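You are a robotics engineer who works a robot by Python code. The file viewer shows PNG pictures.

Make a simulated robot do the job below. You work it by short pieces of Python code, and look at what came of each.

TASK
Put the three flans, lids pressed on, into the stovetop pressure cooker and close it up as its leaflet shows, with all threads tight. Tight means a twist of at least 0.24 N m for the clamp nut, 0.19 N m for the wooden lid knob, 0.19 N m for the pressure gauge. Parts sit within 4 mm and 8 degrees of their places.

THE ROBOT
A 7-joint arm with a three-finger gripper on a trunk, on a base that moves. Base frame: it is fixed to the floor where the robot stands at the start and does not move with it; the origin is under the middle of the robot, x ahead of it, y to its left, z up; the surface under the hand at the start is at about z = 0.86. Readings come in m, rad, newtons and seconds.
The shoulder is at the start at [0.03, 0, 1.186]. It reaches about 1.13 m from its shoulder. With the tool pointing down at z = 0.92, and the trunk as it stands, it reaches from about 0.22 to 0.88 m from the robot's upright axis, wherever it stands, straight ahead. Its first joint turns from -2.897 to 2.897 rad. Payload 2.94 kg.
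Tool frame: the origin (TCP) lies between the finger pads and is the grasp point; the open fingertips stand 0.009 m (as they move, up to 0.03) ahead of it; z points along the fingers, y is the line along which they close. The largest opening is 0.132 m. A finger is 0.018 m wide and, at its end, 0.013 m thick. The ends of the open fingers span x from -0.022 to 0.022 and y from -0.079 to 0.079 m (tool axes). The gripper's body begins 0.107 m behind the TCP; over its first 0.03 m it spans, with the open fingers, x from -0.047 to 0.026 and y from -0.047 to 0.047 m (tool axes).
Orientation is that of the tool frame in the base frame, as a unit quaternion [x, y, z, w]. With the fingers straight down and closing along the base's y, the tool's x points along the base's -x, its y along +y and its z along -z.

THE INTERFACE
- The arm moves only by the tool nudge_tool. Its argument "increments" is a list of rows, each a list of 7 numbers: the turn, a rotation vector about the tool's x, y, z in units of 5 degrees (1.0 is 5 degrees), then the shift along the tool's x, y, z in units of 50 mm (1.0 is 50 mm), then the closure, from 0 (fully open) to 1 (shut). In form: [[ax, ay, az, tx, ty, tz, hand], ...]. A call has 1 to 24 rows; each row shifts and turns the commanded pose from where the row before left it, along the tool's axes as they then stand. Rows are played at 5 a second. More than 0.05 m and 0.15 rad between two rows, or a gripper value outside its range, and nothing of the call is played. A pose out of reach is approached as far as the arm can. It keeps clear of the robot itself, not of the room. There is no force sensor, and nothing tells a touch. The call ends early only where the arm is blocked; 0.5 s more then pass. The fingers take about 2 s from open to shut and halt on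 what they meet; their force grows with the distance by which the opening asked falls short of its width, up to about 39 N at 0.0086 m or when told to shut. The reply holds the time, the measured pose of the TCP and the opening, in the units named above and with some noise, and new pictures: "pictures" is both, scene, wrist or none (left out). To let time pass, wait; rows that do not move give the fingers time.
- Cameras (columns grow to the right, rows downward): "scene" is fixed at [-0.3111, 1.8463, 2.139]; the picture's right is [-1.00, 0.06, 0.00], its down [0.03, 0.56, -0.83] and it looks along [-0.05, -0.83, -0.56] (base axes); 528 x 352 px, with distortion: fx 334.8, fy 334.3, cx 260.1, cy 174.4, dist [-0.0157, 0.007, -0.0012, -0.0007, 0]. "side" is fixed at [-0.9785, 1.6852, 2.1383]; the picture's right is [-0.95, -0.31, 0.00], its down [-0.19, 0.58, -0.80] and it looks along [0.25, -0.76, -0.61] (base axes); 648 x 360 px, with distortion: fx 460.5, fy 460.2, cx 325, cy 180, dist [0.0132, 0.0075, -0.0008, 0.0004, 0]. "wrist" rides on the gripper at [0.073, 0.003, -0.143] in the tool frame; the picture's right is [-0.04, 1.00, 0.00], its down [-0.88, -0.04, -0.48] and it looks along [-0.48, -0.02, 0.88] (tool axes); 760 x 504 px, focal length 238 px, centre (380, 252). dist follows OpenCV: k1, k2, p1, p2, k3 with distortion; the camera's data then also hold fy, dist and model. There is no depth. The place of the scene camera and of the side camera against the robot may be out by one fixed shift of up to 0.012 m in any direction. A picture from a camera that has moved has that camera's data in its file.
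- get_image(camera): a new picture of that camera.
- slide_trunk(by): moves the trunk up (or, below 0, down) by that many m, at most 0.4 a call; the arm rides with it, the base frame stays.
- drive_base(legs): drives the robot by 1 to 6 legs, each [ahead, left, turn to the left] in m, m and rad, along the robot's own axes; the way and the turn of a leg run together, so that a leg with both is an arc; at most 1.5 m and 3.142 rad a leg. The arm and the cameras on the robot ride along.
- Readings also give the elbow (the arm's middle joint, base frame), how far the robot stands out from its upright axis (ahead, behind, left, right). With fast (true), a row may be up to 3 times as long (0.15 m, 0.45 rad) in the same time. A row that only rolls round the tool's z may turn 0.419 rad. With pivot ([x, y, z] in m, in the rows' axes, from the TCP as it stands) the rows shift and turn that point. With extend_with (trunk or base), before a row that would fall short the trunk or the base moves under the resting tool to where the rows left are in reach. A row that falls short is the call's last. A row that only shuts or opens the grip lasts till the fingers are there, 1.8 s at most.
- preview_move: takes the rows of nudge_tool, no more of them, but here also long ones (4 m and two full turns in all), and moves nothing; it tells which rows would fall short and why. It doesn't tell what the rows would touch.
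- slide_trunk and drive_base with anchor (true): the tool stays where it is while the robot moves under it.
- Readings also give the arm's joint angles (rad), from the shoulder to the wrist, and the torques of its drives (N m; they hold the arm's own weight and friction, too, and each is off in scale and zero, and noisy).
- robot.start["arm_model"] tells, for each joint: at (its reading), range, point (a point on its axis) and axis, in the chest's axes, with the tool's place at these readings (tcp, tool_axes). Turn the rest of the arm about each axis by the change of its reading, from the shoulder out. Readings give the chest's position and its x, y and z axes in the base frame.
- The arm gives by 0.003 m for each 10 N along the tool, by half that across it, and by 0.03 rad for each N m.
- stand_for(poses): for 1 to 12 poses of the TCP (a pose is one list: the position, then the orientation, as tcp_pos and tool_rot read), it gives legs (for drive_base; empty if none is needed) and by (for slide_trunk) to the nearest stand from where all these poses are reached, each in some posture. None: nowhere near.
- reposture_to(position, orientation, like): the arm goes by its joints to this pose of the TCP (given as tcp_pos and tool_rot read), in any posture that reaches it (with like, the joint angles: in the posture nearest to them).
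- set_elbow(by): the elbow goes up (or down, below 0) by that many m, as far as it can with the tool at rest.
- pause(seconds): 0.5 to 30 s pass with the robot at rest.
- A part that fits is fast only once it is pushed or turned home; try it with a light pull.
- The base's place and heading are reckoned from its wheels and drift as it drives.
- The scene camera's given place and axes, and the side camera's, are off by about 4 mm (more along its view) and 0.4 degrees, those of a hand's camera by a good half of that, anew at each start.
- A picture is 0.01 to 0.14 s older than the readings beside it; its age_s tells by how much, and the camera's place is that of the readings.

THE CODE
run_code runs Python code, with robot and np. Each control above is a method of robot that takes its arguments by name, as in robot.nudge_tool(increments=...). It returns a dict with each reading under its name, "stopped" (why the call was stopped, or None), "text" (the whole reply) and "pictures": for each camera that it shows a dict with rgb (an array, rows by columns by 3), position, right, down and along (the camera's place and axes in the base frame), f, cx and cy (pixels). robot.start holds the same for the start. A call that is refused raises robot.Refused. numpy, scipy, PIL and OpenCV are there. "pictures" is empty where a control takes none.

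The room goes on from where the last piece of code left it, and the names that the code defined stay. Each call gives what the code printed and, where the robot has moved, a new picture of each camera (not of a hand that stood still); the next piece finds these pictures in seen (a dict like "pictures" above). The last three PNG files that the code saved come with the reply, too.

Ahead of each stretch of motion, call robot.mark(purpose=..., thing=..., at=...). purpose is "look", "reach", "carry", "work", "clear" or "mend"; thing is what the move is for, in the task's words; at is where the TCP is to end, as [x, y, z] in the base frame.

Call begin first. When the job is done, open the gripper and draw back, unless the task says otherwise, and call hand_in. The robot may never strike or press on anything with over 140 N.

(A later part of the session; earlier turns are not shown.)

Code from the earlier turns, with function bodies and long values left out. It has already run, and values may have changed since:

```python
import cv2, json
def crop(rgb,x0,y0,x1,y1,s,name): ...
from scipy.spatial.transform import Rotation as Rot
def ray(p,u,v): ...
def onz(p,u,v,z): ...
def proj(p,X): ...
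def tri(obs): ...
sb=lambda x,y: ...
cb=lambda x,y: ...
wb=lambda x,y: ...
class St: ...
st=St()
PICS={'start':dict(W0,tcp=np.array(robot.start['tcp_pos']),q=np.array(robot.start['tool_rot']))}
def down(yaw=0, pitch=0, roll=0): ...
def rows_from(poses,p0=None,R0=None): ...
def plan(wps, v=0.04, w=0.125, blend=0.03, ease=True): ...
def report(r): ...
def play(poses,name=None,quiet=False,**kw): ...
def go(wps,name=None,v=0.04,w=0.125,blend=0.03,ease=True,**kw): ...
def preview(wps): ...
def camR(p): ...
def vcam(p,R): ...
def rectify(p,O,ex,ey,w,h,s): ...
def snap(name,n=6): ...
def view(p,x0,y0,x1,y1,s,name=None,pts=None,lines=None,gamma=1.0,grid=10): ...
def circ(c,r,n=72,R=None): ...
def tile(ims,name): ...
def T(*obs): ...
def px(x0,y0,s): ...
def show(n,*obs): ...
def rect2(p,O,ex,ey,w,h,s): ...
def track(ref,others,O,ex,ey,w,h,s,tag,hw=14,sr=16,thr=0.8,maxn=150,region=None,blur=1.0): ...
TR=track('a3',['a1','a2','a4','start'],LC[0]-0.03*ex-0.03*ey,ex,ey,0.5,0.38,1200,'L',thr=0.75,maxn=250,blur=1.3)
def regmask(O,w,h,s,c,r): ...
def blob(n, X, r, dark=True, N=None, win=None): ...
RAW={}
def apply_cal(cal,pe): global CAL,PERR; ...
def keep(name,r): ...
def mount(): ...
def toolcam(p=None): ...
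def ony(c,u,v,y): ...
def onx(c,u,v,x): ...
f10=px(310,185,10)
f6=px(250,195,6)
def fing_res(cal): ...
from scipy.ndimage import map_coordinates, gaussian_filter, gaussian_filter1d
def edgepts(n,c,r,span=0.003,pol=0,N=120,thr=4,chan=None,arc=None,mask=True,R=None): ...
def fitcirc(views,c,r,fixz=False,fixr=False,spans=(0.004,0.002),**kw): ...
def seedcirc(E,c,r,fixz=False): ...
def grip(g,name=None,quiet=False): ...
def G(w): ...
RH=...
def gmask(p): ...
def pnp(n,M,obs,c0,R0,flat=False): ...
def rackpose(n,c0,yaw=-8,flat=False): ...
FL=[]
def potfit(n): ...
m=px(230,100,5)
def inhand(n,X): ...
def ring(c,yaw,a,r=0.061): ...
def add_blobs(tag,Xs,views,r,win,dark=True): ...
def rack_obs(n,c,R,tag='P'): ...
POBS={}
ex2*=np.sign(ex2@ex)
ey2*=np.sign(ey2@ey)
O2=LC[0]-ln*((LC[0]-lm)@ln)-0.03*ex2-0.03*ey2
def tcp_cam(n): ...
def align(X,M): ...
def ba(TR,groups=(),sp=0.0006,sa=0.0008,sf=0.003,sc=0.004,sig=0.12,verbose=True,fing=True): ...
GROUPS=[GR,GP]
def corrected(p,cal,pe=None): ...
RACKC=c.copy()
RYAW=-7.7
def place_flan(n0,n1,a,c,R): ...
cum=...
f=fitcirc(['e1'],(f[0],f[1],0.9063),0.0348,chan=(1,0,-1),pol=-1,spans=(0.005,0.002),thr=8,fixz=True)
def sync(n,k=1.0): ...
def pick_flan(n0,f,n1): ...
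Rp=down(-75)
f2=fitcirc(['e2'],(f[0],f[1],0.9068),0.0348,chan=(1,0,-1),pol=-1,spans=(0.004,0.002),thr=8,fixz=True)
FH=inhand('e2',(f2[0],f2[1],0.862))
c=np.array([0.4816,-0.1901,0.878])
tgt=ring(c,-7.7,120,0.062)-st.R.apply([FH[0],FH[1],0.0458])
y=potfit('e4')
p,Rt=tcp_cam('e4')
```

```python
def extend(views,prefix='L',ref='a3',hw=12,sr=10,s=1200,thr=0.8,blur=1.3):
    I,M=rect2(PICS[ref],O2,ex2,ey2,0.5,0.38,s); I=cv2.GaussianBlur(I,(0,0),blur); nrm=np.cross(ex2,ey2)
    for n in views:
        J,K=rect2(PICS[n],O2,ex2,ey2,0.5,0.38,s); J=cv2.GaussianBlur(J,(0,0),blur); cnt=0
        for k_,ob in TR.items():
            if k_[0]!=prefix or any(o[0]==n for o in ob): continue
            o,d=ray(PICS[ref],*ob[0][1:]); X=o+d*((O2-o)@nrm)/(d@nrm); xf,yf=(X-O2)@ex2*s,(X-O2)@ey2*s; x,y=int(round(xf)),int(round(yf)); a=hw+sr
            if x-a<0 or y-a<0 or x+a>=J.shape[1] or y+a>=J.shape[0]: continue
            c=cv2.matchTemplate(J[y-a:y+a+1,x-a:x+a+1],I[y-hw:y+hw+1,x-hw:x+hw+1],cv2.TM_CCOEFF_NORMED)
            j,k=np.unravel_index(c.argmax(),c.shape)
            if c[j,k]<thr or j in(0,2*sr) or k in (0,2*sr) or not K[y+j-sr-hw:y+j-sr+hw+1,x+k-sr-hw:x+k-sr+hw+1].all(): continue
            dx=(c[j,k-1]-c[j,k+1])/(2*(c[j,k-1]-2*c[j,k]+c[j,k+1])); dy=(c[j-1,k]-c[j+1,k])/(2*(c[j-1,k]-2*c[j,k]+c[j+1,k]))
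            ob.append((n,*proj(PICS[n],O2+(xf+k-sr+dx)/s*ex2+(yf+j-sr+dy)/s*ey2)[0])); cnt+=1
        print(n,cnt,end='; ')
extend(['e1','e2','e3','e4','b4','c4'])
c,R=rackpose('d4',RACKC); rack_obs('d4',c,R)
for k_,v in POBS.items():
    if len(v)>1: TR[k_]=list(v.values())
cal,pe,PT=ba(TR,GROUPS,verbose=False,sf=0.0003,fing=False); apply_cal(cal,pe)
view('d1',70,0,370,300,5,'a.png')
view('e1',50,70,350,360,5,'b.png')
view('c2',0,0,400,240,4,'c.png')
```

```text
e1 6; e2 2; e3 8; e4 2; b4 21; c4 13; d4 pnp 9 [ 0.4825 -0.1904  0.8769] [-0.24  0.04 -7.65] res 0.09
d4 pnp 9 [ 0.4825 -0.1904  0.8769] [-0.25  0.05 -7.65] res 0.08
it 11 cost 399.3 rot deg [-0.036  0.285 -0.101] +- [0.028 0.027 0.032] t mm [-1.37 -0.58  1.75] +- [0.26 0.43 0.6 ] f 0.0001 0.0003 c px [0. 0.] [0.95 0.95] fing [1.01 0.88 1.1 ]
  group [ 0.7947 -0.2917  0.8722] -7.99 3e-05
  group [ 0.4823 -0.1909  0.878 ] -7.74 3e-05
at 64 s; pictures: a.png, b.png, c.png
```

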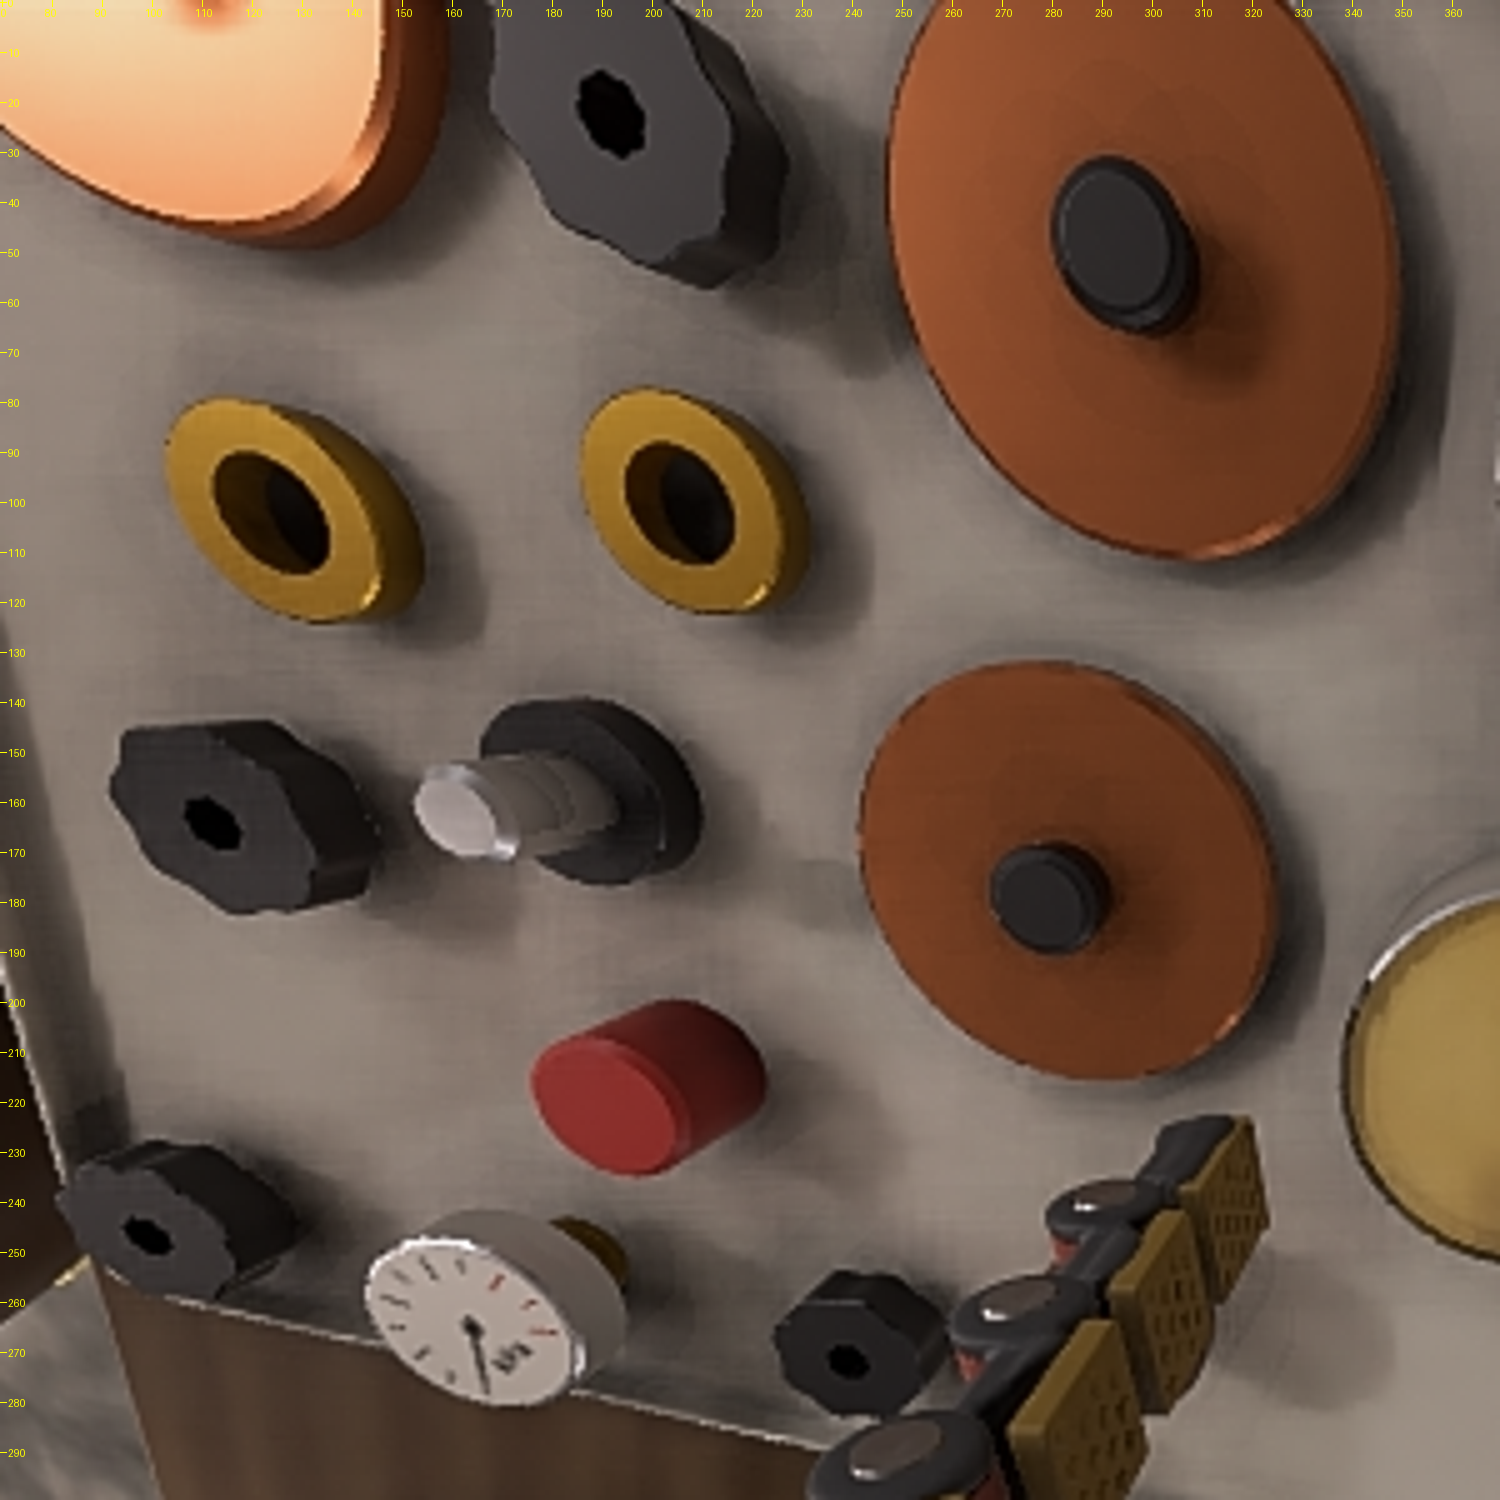

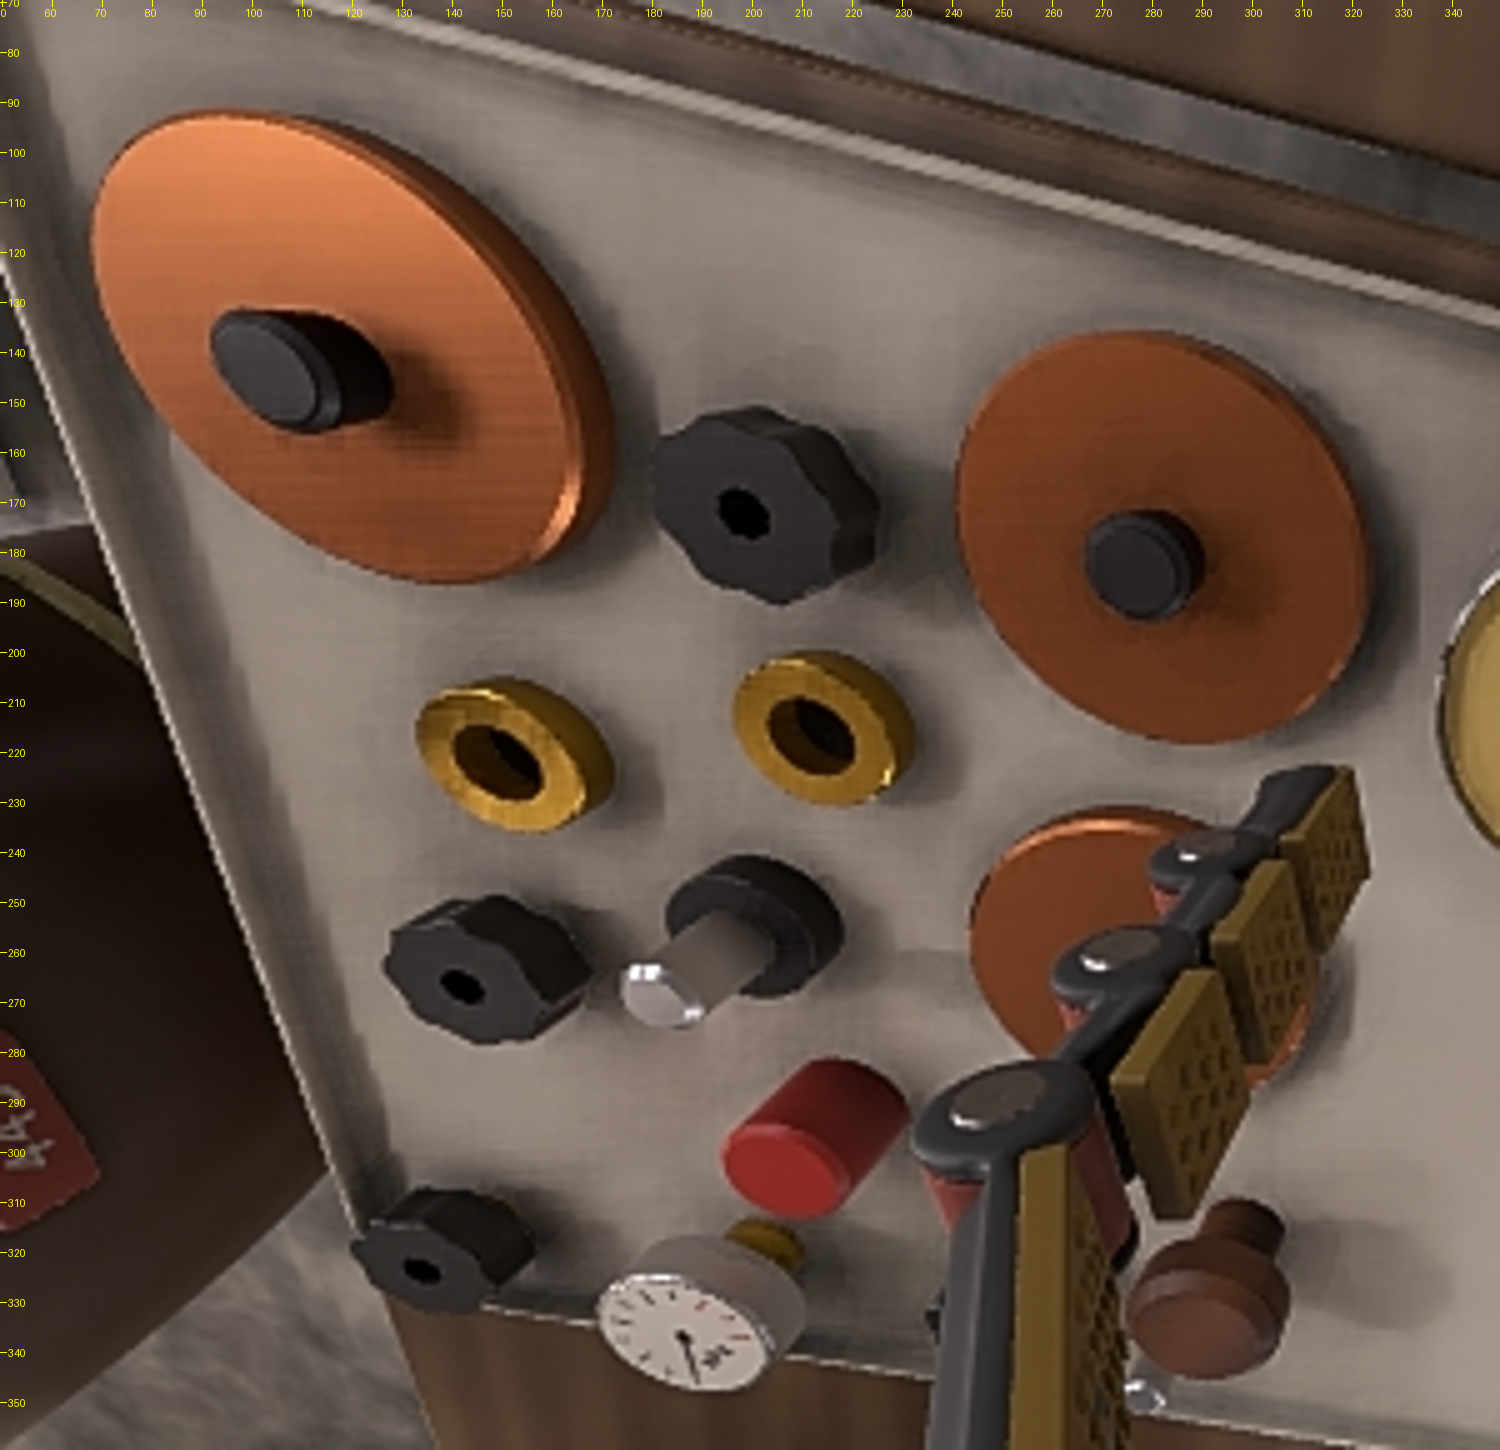

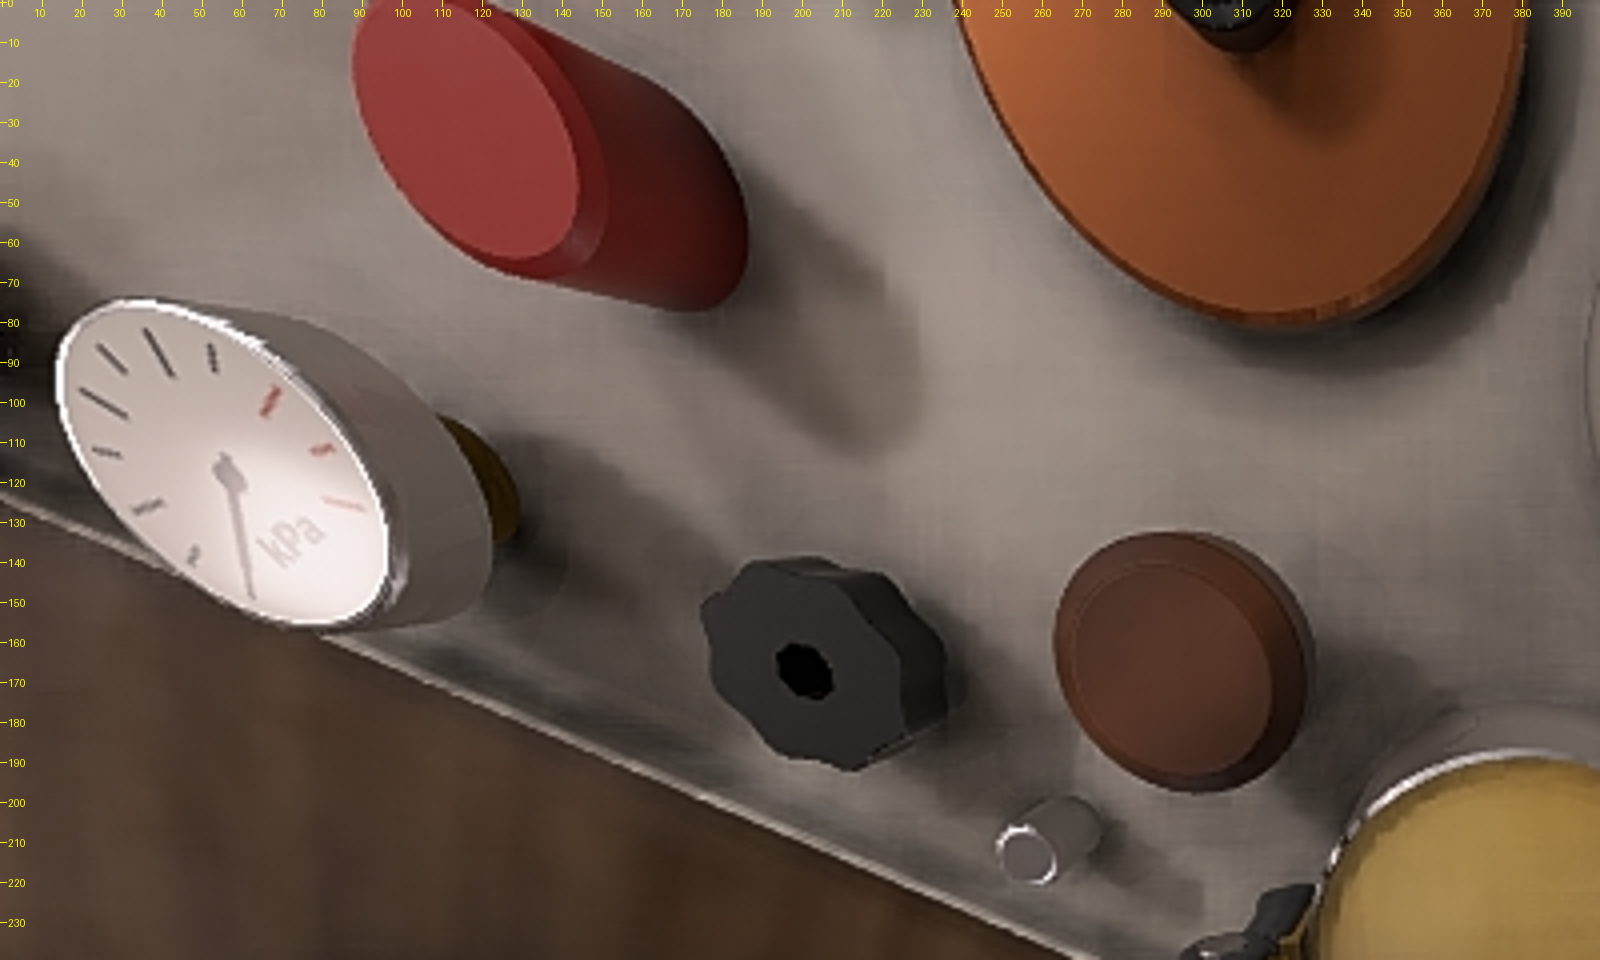

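```python
D=px(70,0,5); E=px(50,70,5); C2=px(0,0,4); B=px(470,40,5); C1=px(230,100,5)
PART={}
PART['lidA']=show('lidA',('d1',*D(1043,900)),('b2',*B(620,848)),('c1',330,30))
PART['lidB']=show('lidB',('d1',*D(1113,238)),('b2',*B(933,837)),('e1',*E(1135,566)))
PART['lidC']=show('lidC',('b2',*B(1217,303)),('e1',*E(267,369)))
PART['nut1']=show('nut1',('d1',*D(147,1236)),('b2',*B(377,220)),('e1',*E(421,1270)))
PART['nut2']=show('nut2',('d1',*D(213,823)),('b2',*B(708,339)),('e1',*E(461,986)))
PART['nut3']=show('nut3',('d1',*D(611,114)),('b2',*B(1027,607)),('e1',*E(743,514)))
PART['nut4']=show('nut4',('d1',*D(848,1361)),('b2',*B(281,769)),('c2',*C2(804,671)),('c1',*C1(110,291)))
PART['ring1']=show('ring1',('d1',*D(271,512)),('b2',*B(859,372)),('e1',*E(498,762)))
PART['ring2']=show('ring2',('d1',*D(680,503)),('b2',*B(826,614)),('e1',*E(812,736)))
PART['weight']=show('weight',('d1',*D(455,813)),('b2',*B(757,562)),('e1',*E(657,998)))
PART['red']=show('red',('d1',*D(604,1108)),('b2',*B(517,619)),('e1',*E(781,1173)))
PART['gauge']=show('gauge',('d1',*D(473,1326)),('b2',*B(356,532)),('e1',*E(684,1337)),('c2',*C2(230,472)))
PART['knob']=show('knob',('b2',*B(368,955)),('c2',*C2(1172,668)),('c1',*C1(456,290)))
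PART['pin']=show('pin',('b2',*B(202,897)),('c2',*C2(1026,856)),('c1',*C1(302,467)),('e3',130+1398/3-.5,183/3-.5))
Z0=0.862
def cyl(k,prof): return [circ((*PART[k][:2],z),r,n=48) for r,z in prof]
L=[]
for k_ in ('lidA','lidB','lidC'): L+=cyl(k_,[(0.009,PART[k_][2]-0.001),(0.009,0.872),(0.039,0.871),(0.039,Z0)])
view('e1',50,70,350,260,5,'a.png',lines=L)
view('b2',540,50,750,240,7,'b.png',lines=L)
```

```text
lidA [0.5917 0.138  0.8833] [[-0.2, -0.2], [0.0, 0.0], [0.2, 0.4]]
lidB [0.6053 0.2353 0.8838] [[0.5, 0.6], [0.2, -0.0], [-0.3, -0.2]]
lidC [0.4622 0.2541 0.8848] [[0.3, -0.2], [0.4, 0.2]]
nut1 [0.4046 0.0364 0.8835] [[-0.4, 0.1], [0.1, -0.1], [0.4, -0.1]]
nut2 [0.4472 0.1269 0.8833] [[-0.4, 0.0], [0.3, -0.2], [0.7, -0.0]]
nut3 [0.5355 0.2374 0.8831] [[-0.1, 0.2], [0.1, -0.0], [0.1, -0.1]]
nut4 [0.5457 0.0279 0.8833] [[-0.2, 0.1], [-0.0, -0.0], [0.1, 0.2], [0.2, -0.2]]
ring1 [0.4641 0.178  0.8733] [[-0.2, -0.1], [-0.0, 0.0], [0.1, 0.0]]
ring2 [0.5305 0.1904 0.8726] [[-0.1, 0.3], [0.0, 0.0], [0.0, -0.2]]
weight [0.504  0.1404 0.9   ] [[0.3, 0.2], [-0.1, 0.1], [-0.4, -0.2]]
red [0.5103 0.0858 0.8907] [[0.1, 0.1], [0.0, -0.0], [-0.0, -0.1]]
gauge [0.4775 0.0337 0.8959] [[-0.4, 0.1], [-0.1, 0.2], [0.1, -0.3], [-0.4, 0.3]]
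knob [0.6075 0.0529 0.8991] [[-0.2, 0.2], [-0.0, 0.5], [-0.3, -0.9]]
pin [0.5845 0.0077 0.8844] [[0.7, 0.0], [0.3, 0.6], [0.1, -0.0], [-1.5, 1.1]]
at 64 s; pictures: a.png, b.png
```

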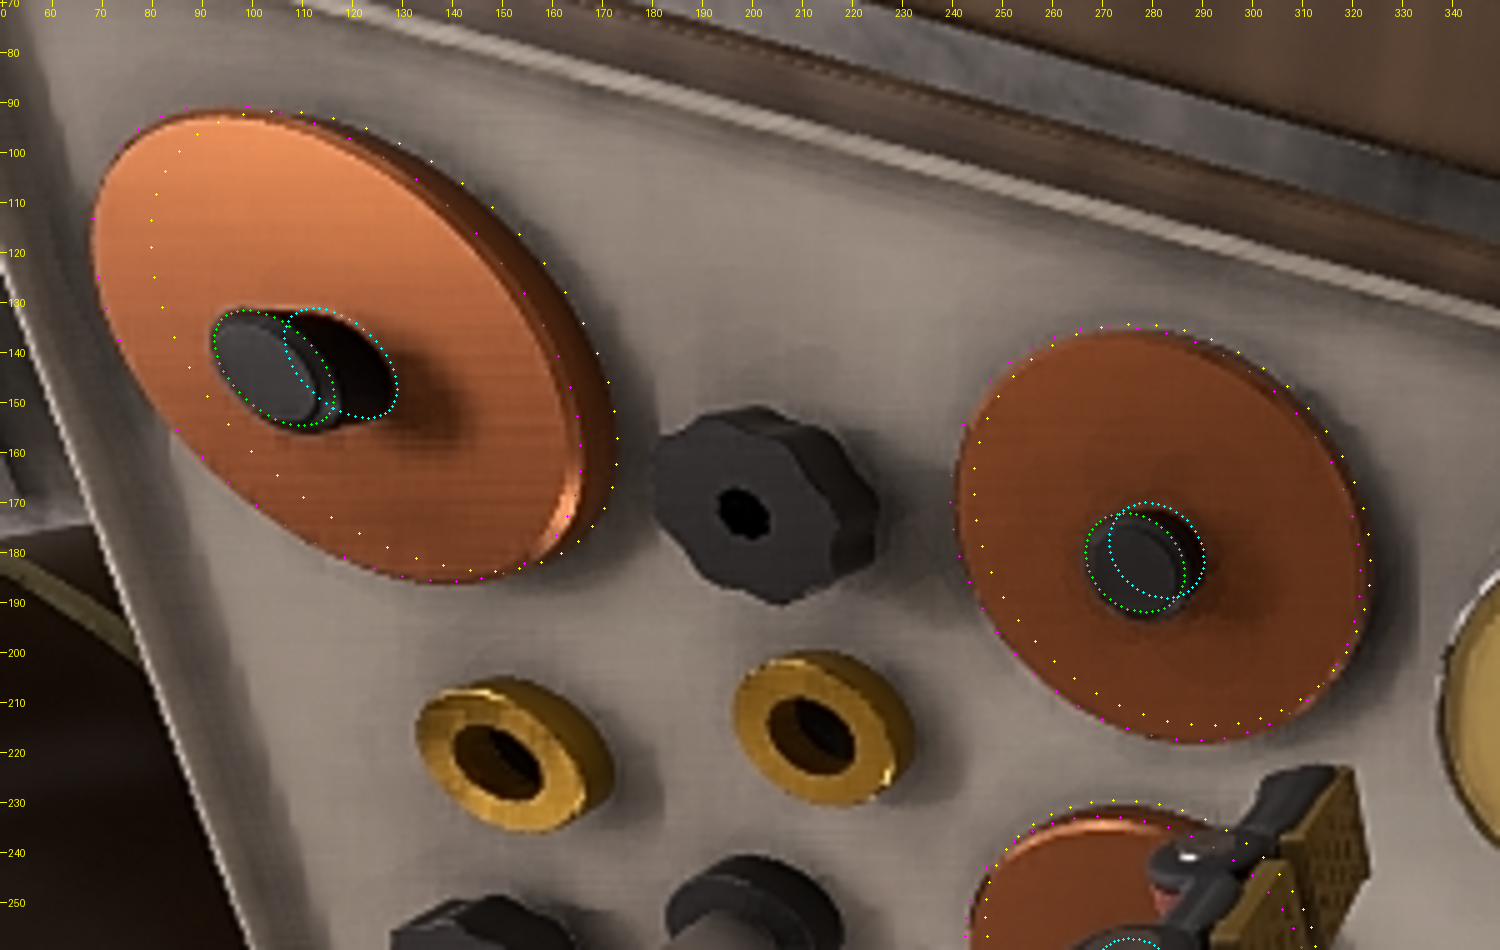

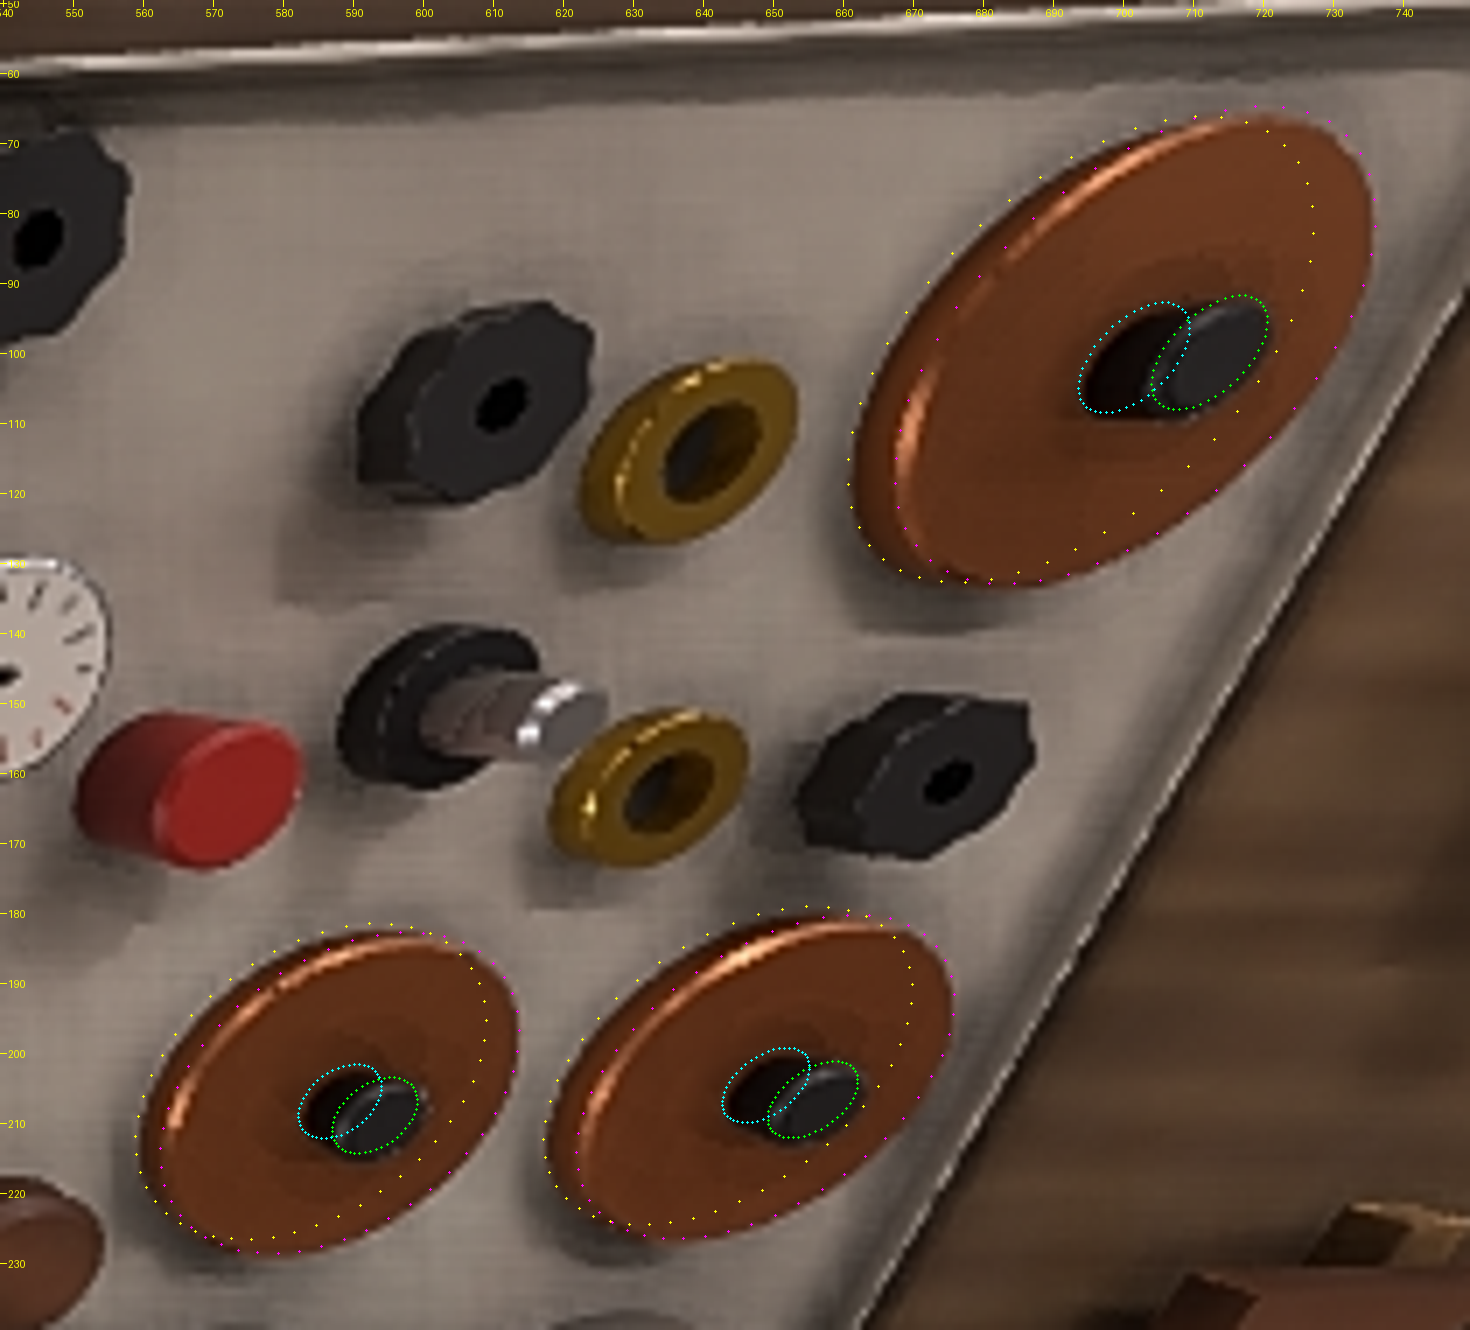

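```python
CT,CR,sd=mount(); print(CT,sd)
tc=toolcam()
view('b3',335,190,425,270,14,'a.png',gamma=0.7)
view('b1',335,190,425,270,14,'b.png',gamma=0.7)
for n,uv,x in [('53 R near',f10(1063,152),0.022),('53 R near back',f10(1143,268),0.022),('53 R far',f10(1053,482),-0.004),('53 L',f10(350,355),0.009),('53 L far',f10(369,565),-0.009),('53 body',f10(1180,142),0.022),
               ('open R',f6(1393,78),0.022),('open R body',f6(1450,68),0.022),('open R far',f6(1352,295),-0.004),('open R far2',f6(1333,412),-0.022),('open L',f6(205,232),0.009),('open L far',f6(232,365),-0.009),
               ('88 R',m(1058,508) if callable(m) else px(230,100,5)(1058,508),0.022),('88 L',px(230,100,5)(451,620),0.009),('88 L far',px(230,100,5)(470,722),-0.009),('88 R far2',px(230,100,5)(1036,772),-0.022)]:
    print(n,onx(tc,*uv,x))
```

```text
[ 0.0724  0.0041 -0.143 ] [0.0009 0.001  0.001 ]
53 R near [0.022  0.0278 0.0288]
53 R near back [0.022  0.0293 0.0028]
53 R far [-0.004   0.0278  0.0283]
53 L [ 0.009  -0.0255  0.0274]
53 L far [-0.009  -0.0261  0.0283]
53 body [0.022  0.0365 0.0302]
open R [0.022  0.0668 0.0059]
open R body [0.022  0.0739 0.0085]
open R far [-0.004   0.0664  0.0061]
open R far2 [-0.022   0.068   0.0096]
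open L [ 0.009  -0.0643  0.0066]
open L far [-0.009  -0.0657  0.008 ]
88 R [0.022  0.0448 0.023 ]
88 L [ 0.009  -0.0431  0.0221]
88 L far [-0.009  -0.0436  0.0246]
88 R far2 [-0.022   0.0456  0.0254]
at 64 s; pictures: a.png, b.png
```

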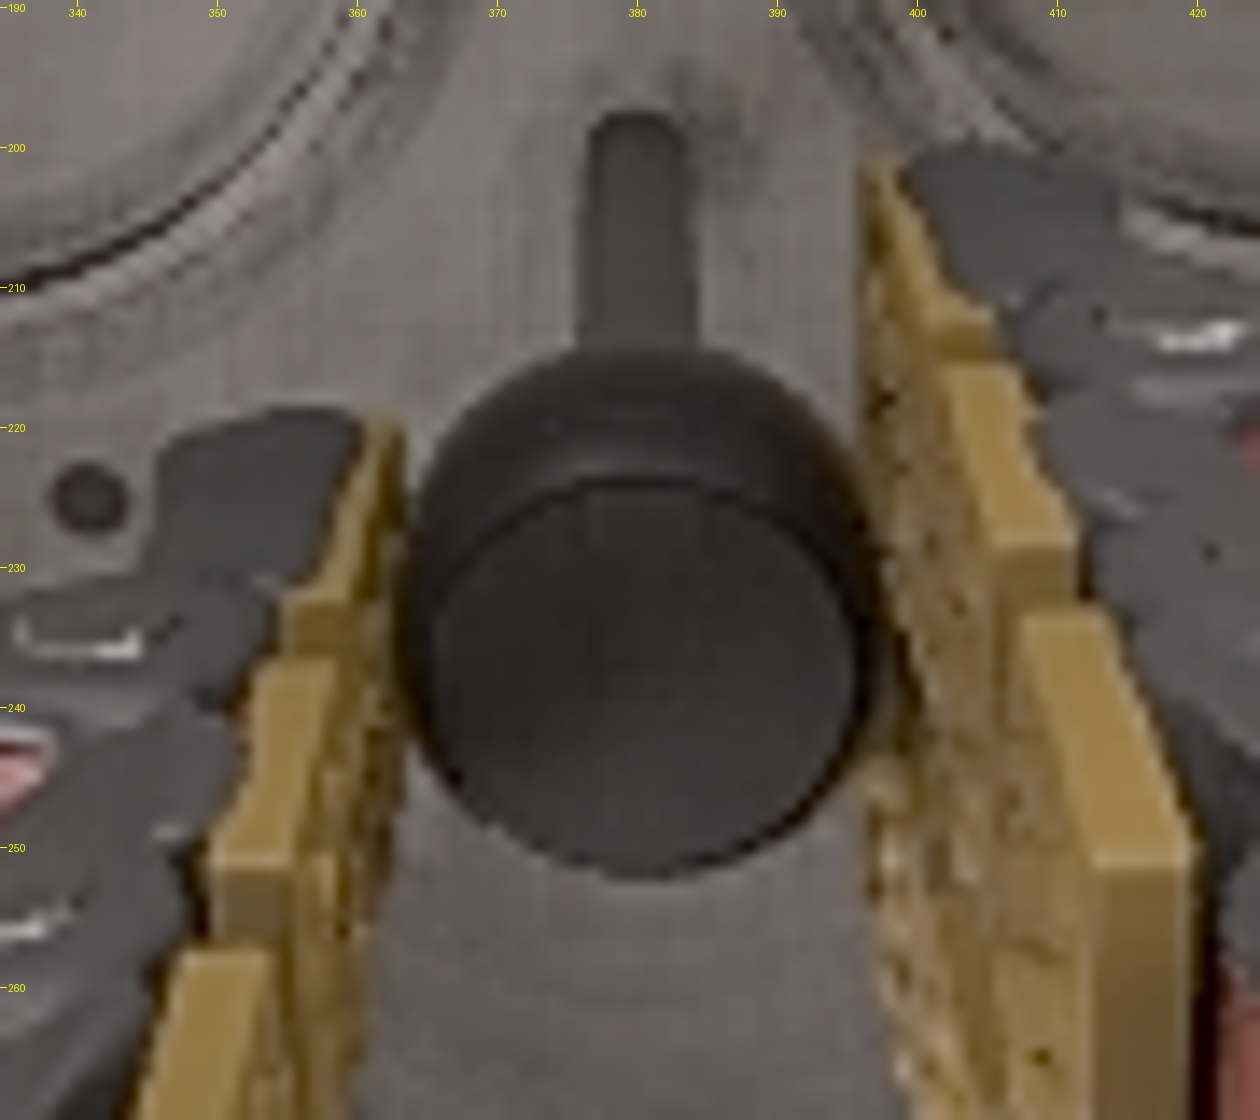

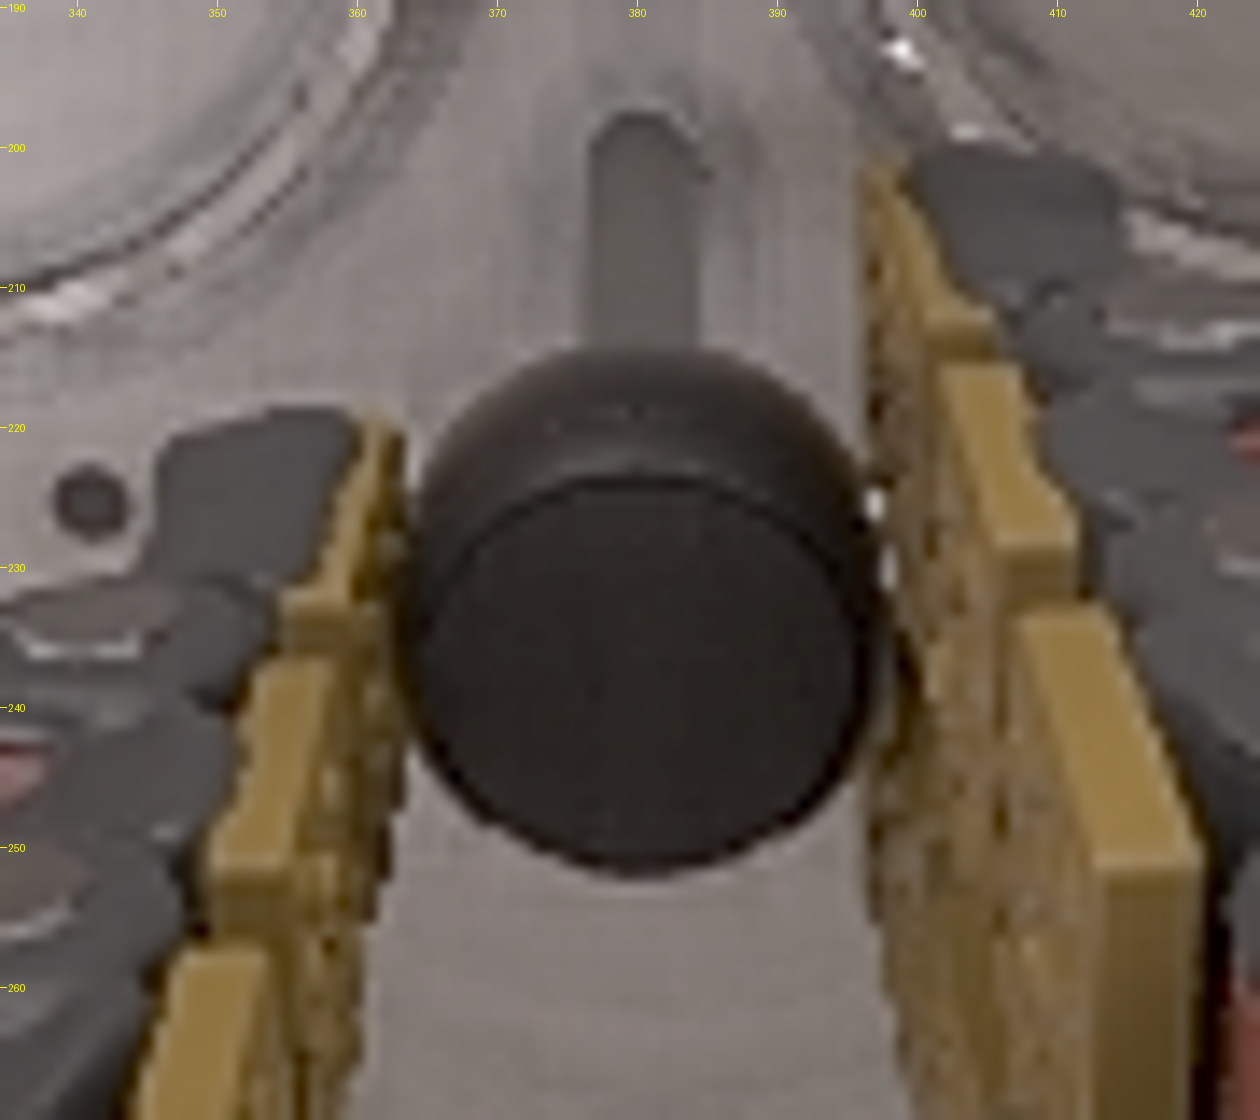

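```python
def chanimg(p,chan):
    img=p['rgb'].astype(float)
    if chan is None: return img.mean(2)
    if isinstance(chan,str):
        if chan=='sat': return 300*(img[...,0]-img[...,2])/(img.sum(2)+15)
        if chan=='red': return 300*(img[...,0]-img[...,1])/(img.sum(2)+15)
        if chan=='log': return 60*np.log(img.mean(2)+6)
    return img@np.array(chan,float)
def edgepts(n,c,r,span=0.003,pol=0,N=120,thr=4,chan=None,arc=None,mask=True,R=None):
    p=PICS[n] if isinstance(n,str) else n
    g=chanimg(p,chan)
    M=gmask(p) if mask else np.ones((504,760)); out=[]
    rs=np.linspace(r-span,r+span,61)
    for t in np.linspace(0,2*np.pi,N,endpoint=False):
        if arc is not None and not any((np.degrees(t)-a)%360<=(b-a) for a,b in arc): continue
        Dd=np.outer(rs,[np.cos(t),np.sin(t),0])
        X=np.array(c)+(Dd if R is None else R.apply(Dd)); uv=proj(p,X)
        if uv.min()<1 or uv[:,0].max()>758 or uv[:,1].max()>502 or ((X[0]-p['position'])@p['along'])<0: continue
        if not M[uv[:,1].astype(int),uv[:,0].astype(int)].all(): continue
        pr=map_coordinates(g,[uv[:,1],uv[:,0]],order=1); step=np.linalg.norm(uv[-1]-uv[0])/60
        d=gaussian_filter1d(pr,max(0.5/step,0.5),order=1,mode='nearest')/step
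        d=np.abs(d) if pol==0 else d*pol
        k=d.argmax()
        if 1<k<59 and d[k]>thr: out.append(uv[k])
    return np.array(out).reshape(-1,2)
kw=dict(chan='sat',pol=-1,spans=(0.004,0.002,0.0012),thr=6)
x=fitcirc(['c1','c2','d1','b2','a1'],(0.685,0.123,0.908),0.035,**kw)
x=fitcirc(['d1','d2','e1','b2','a1'],(0.70,0.221,0.908),0.035,**kw)
fA=fitcirc(['d3','d4'],ring(RACKC,-7.7,0,0.062)+[0,0,0.0455],0.035,fixr=True,**kw)
for n in ('d3','d4','e3','e4'): fitcirc([n],fA[:3],0.035,fixr=True,**kw)
for n in ('e3','e4'): fitcirc([n],ring(RACKC,-7.7,-120,0.062)+[0.001,0,0.0455],0.035,fixr=True,**kw)
for n in ('d3','d4','e3','e4','c3','c4'): potfit(n)
view('d4',400,0,600,180,7,'a.png',lines=[circ(fA[:3],0.035),circ(fA[:3],0.036)],gamma=0.7)
```

```text
circle [0.6866 0.1246 0.9079 0.0348] {'c1': (120, 0.2), 'c2': (96, 0.3), 'd1': (120, 0.25), 'b2': (83, 0.15), 'a1': (97, 0.12)}
circle [0.7003 0.2215 0.908  0.0347] {'d1': (120, 0.22), 'd2': (87, 0.23), 'e1': (120, 0.27), 'b2': (63, 0.12), 'a1': (93, 0.18)}
circle [ 0.5429 -0.1999  0.9212  0.035 ] {'d3': (120, 0.38), 'd4': (99, 0.26)}
circle [ 0.5426 -0.1999  0.9213  0.035 ] {'d3': (120, 0.31)}
circle [ 0.543  -0.1999  0.9211  0.035 ] {'d4': (99, 0.21)}
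circle [ 0.5415 -0.2001  0.9204  0.035 ] {'e3': (33, 0.14)}
circle [ 0.5474 -0.2114  0.9103  0.035 ] {'e4': (25, 0.14)}
circle [ 0.4457 -0.2371  0.9227  0.035 ] {'e3': (92, 0.14)}
circle [ 0.4459 -0.2405  0.9197  0.035 ] {'e4': (55, 0.17)}
circle [ 0.4822 -0.1909  0.9786  0.11  ] {'d3': (56, 0.12)}
circle [ 0.4822 -0.1909  0.9784  0.11  ] {'d4': (47, 0.12)}
circle [ 0.4816 -0.1898  0.979   0.11  ] {'e3': (58, 0.14)}
circle [ 0.4816 -0.1901  0.979   0.11  ] {'e4': (61, 0.13)}
circle [ 0.482  -0.1911  0.9787  0.11  ] {'c3': (58, 0.11)}
circle [ 0.482  -0.1911  0.9784  0.11  ] {'c4': (45, 0.13)}
at 64 s; pictures: a.png
```

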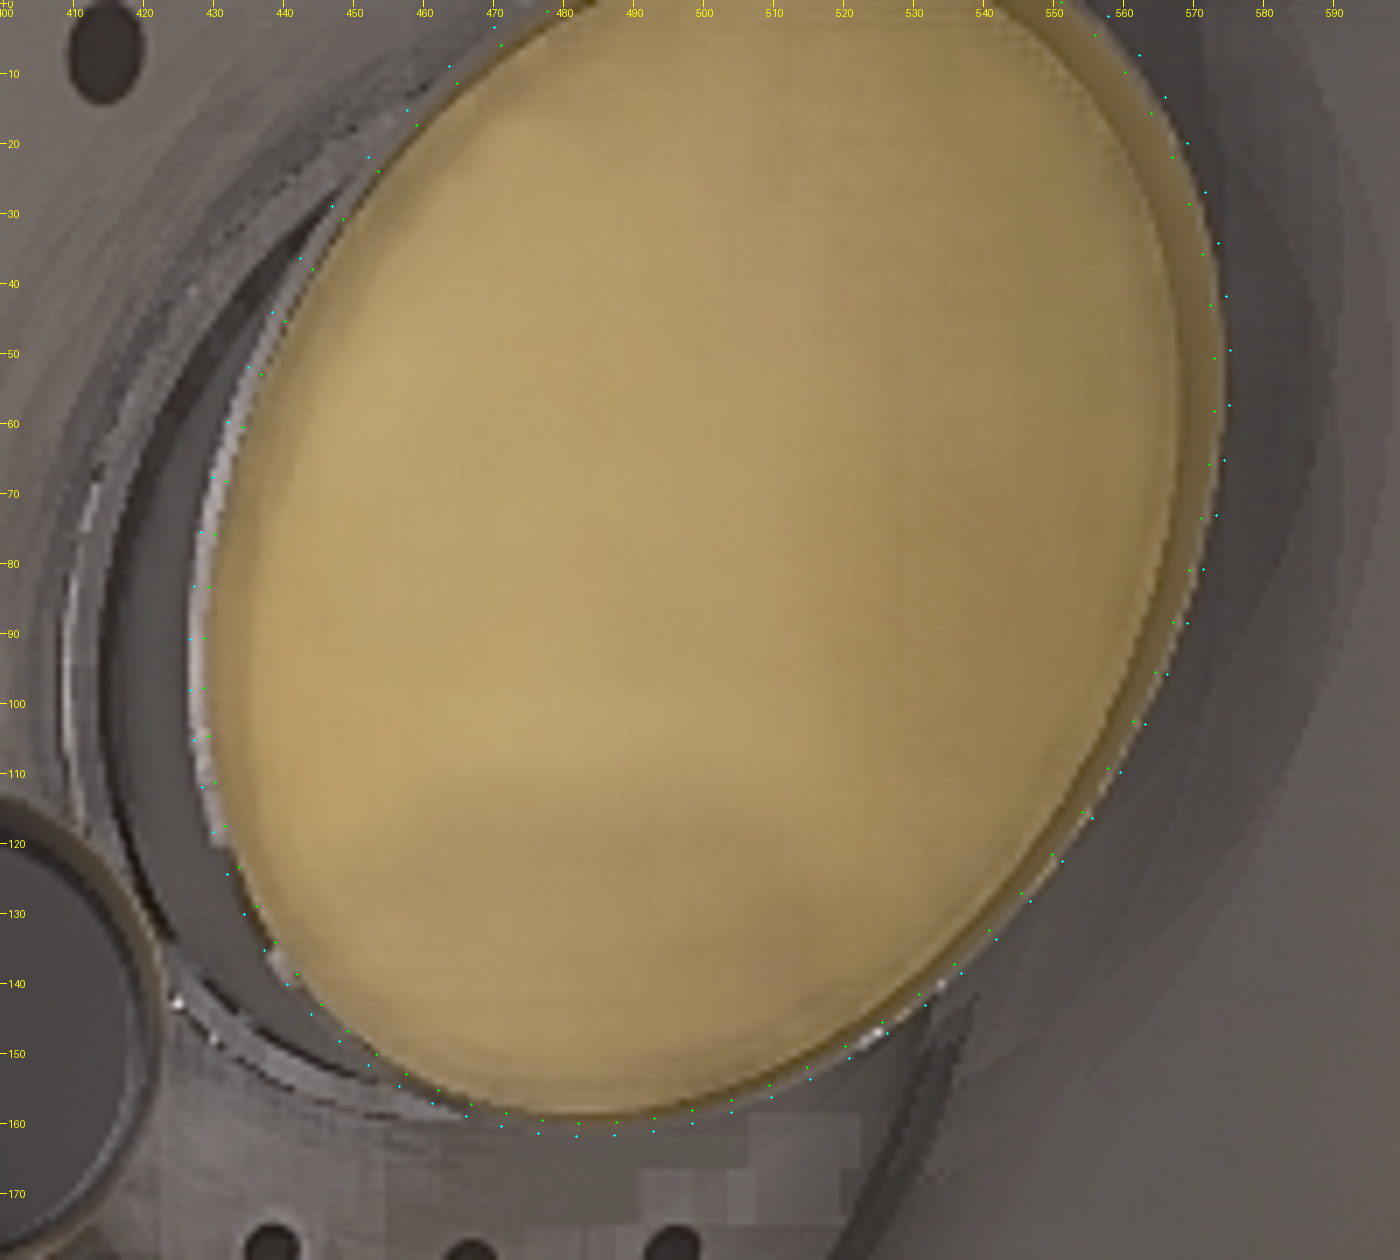

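```python
robot.mark(purpose='clear',thing='flan',at=[0.458,-0.134,1.06])
grip(G(0.081),quiet=True)
t=PART['lidA']
robot.mark(purpose='reach',thing='flan lid',at=[t[0],t[1],0.9035])
p=st.p.copy()
go([((p[0],p[1],0.985),),((p[0]+0.002,p[1]+0.004,1.075),down(-73),G(0.075)),((t[0]-0.008,t[1]-0.03,1.05),down(-55),G(0.04)),((t[0],t[1],0.935),down(-50),G(0.034))],'f1',blend=0.04)
def lidfit(n,c,z,**k):
    return fitcirc([n],(c[0],c[1],z),0.0387,chan='red',pol=-1,spans=(0.004,0.002,0.0012),thr=5,**k)
print(tcp_cam('f1')[0])
x=lidfit('f1',t,0.869,fixz=True)
view('f1',310,140,450,280,9,'a.png',lines=[circ(x[:3],x[3]),circ((*x[:2],0.8835),0.009),circ((*x[:2],0.8725),0.009)])
```

```text
t 68.7 tcp [0.5908, 0.1393, 0.9353] err mm [-0.9  1.3  0.3] ang [-0.21  0.1   0.1 ] open 0.0337 stop None
   q [-0.243, 0.358, 0.553, 1.553, -0.002, 0.672, 1.117] tau [0.02, -22.62, -24.54, -12.78, 0.32, -0.41, -0.24]
[0.5915 0.1403 0.9344]
circle [0.5935 0.1384 0.869  0.0397] {'f1': (71, 0.25)}
at 69 s; pictures: scene, wrist, side, a.png
```

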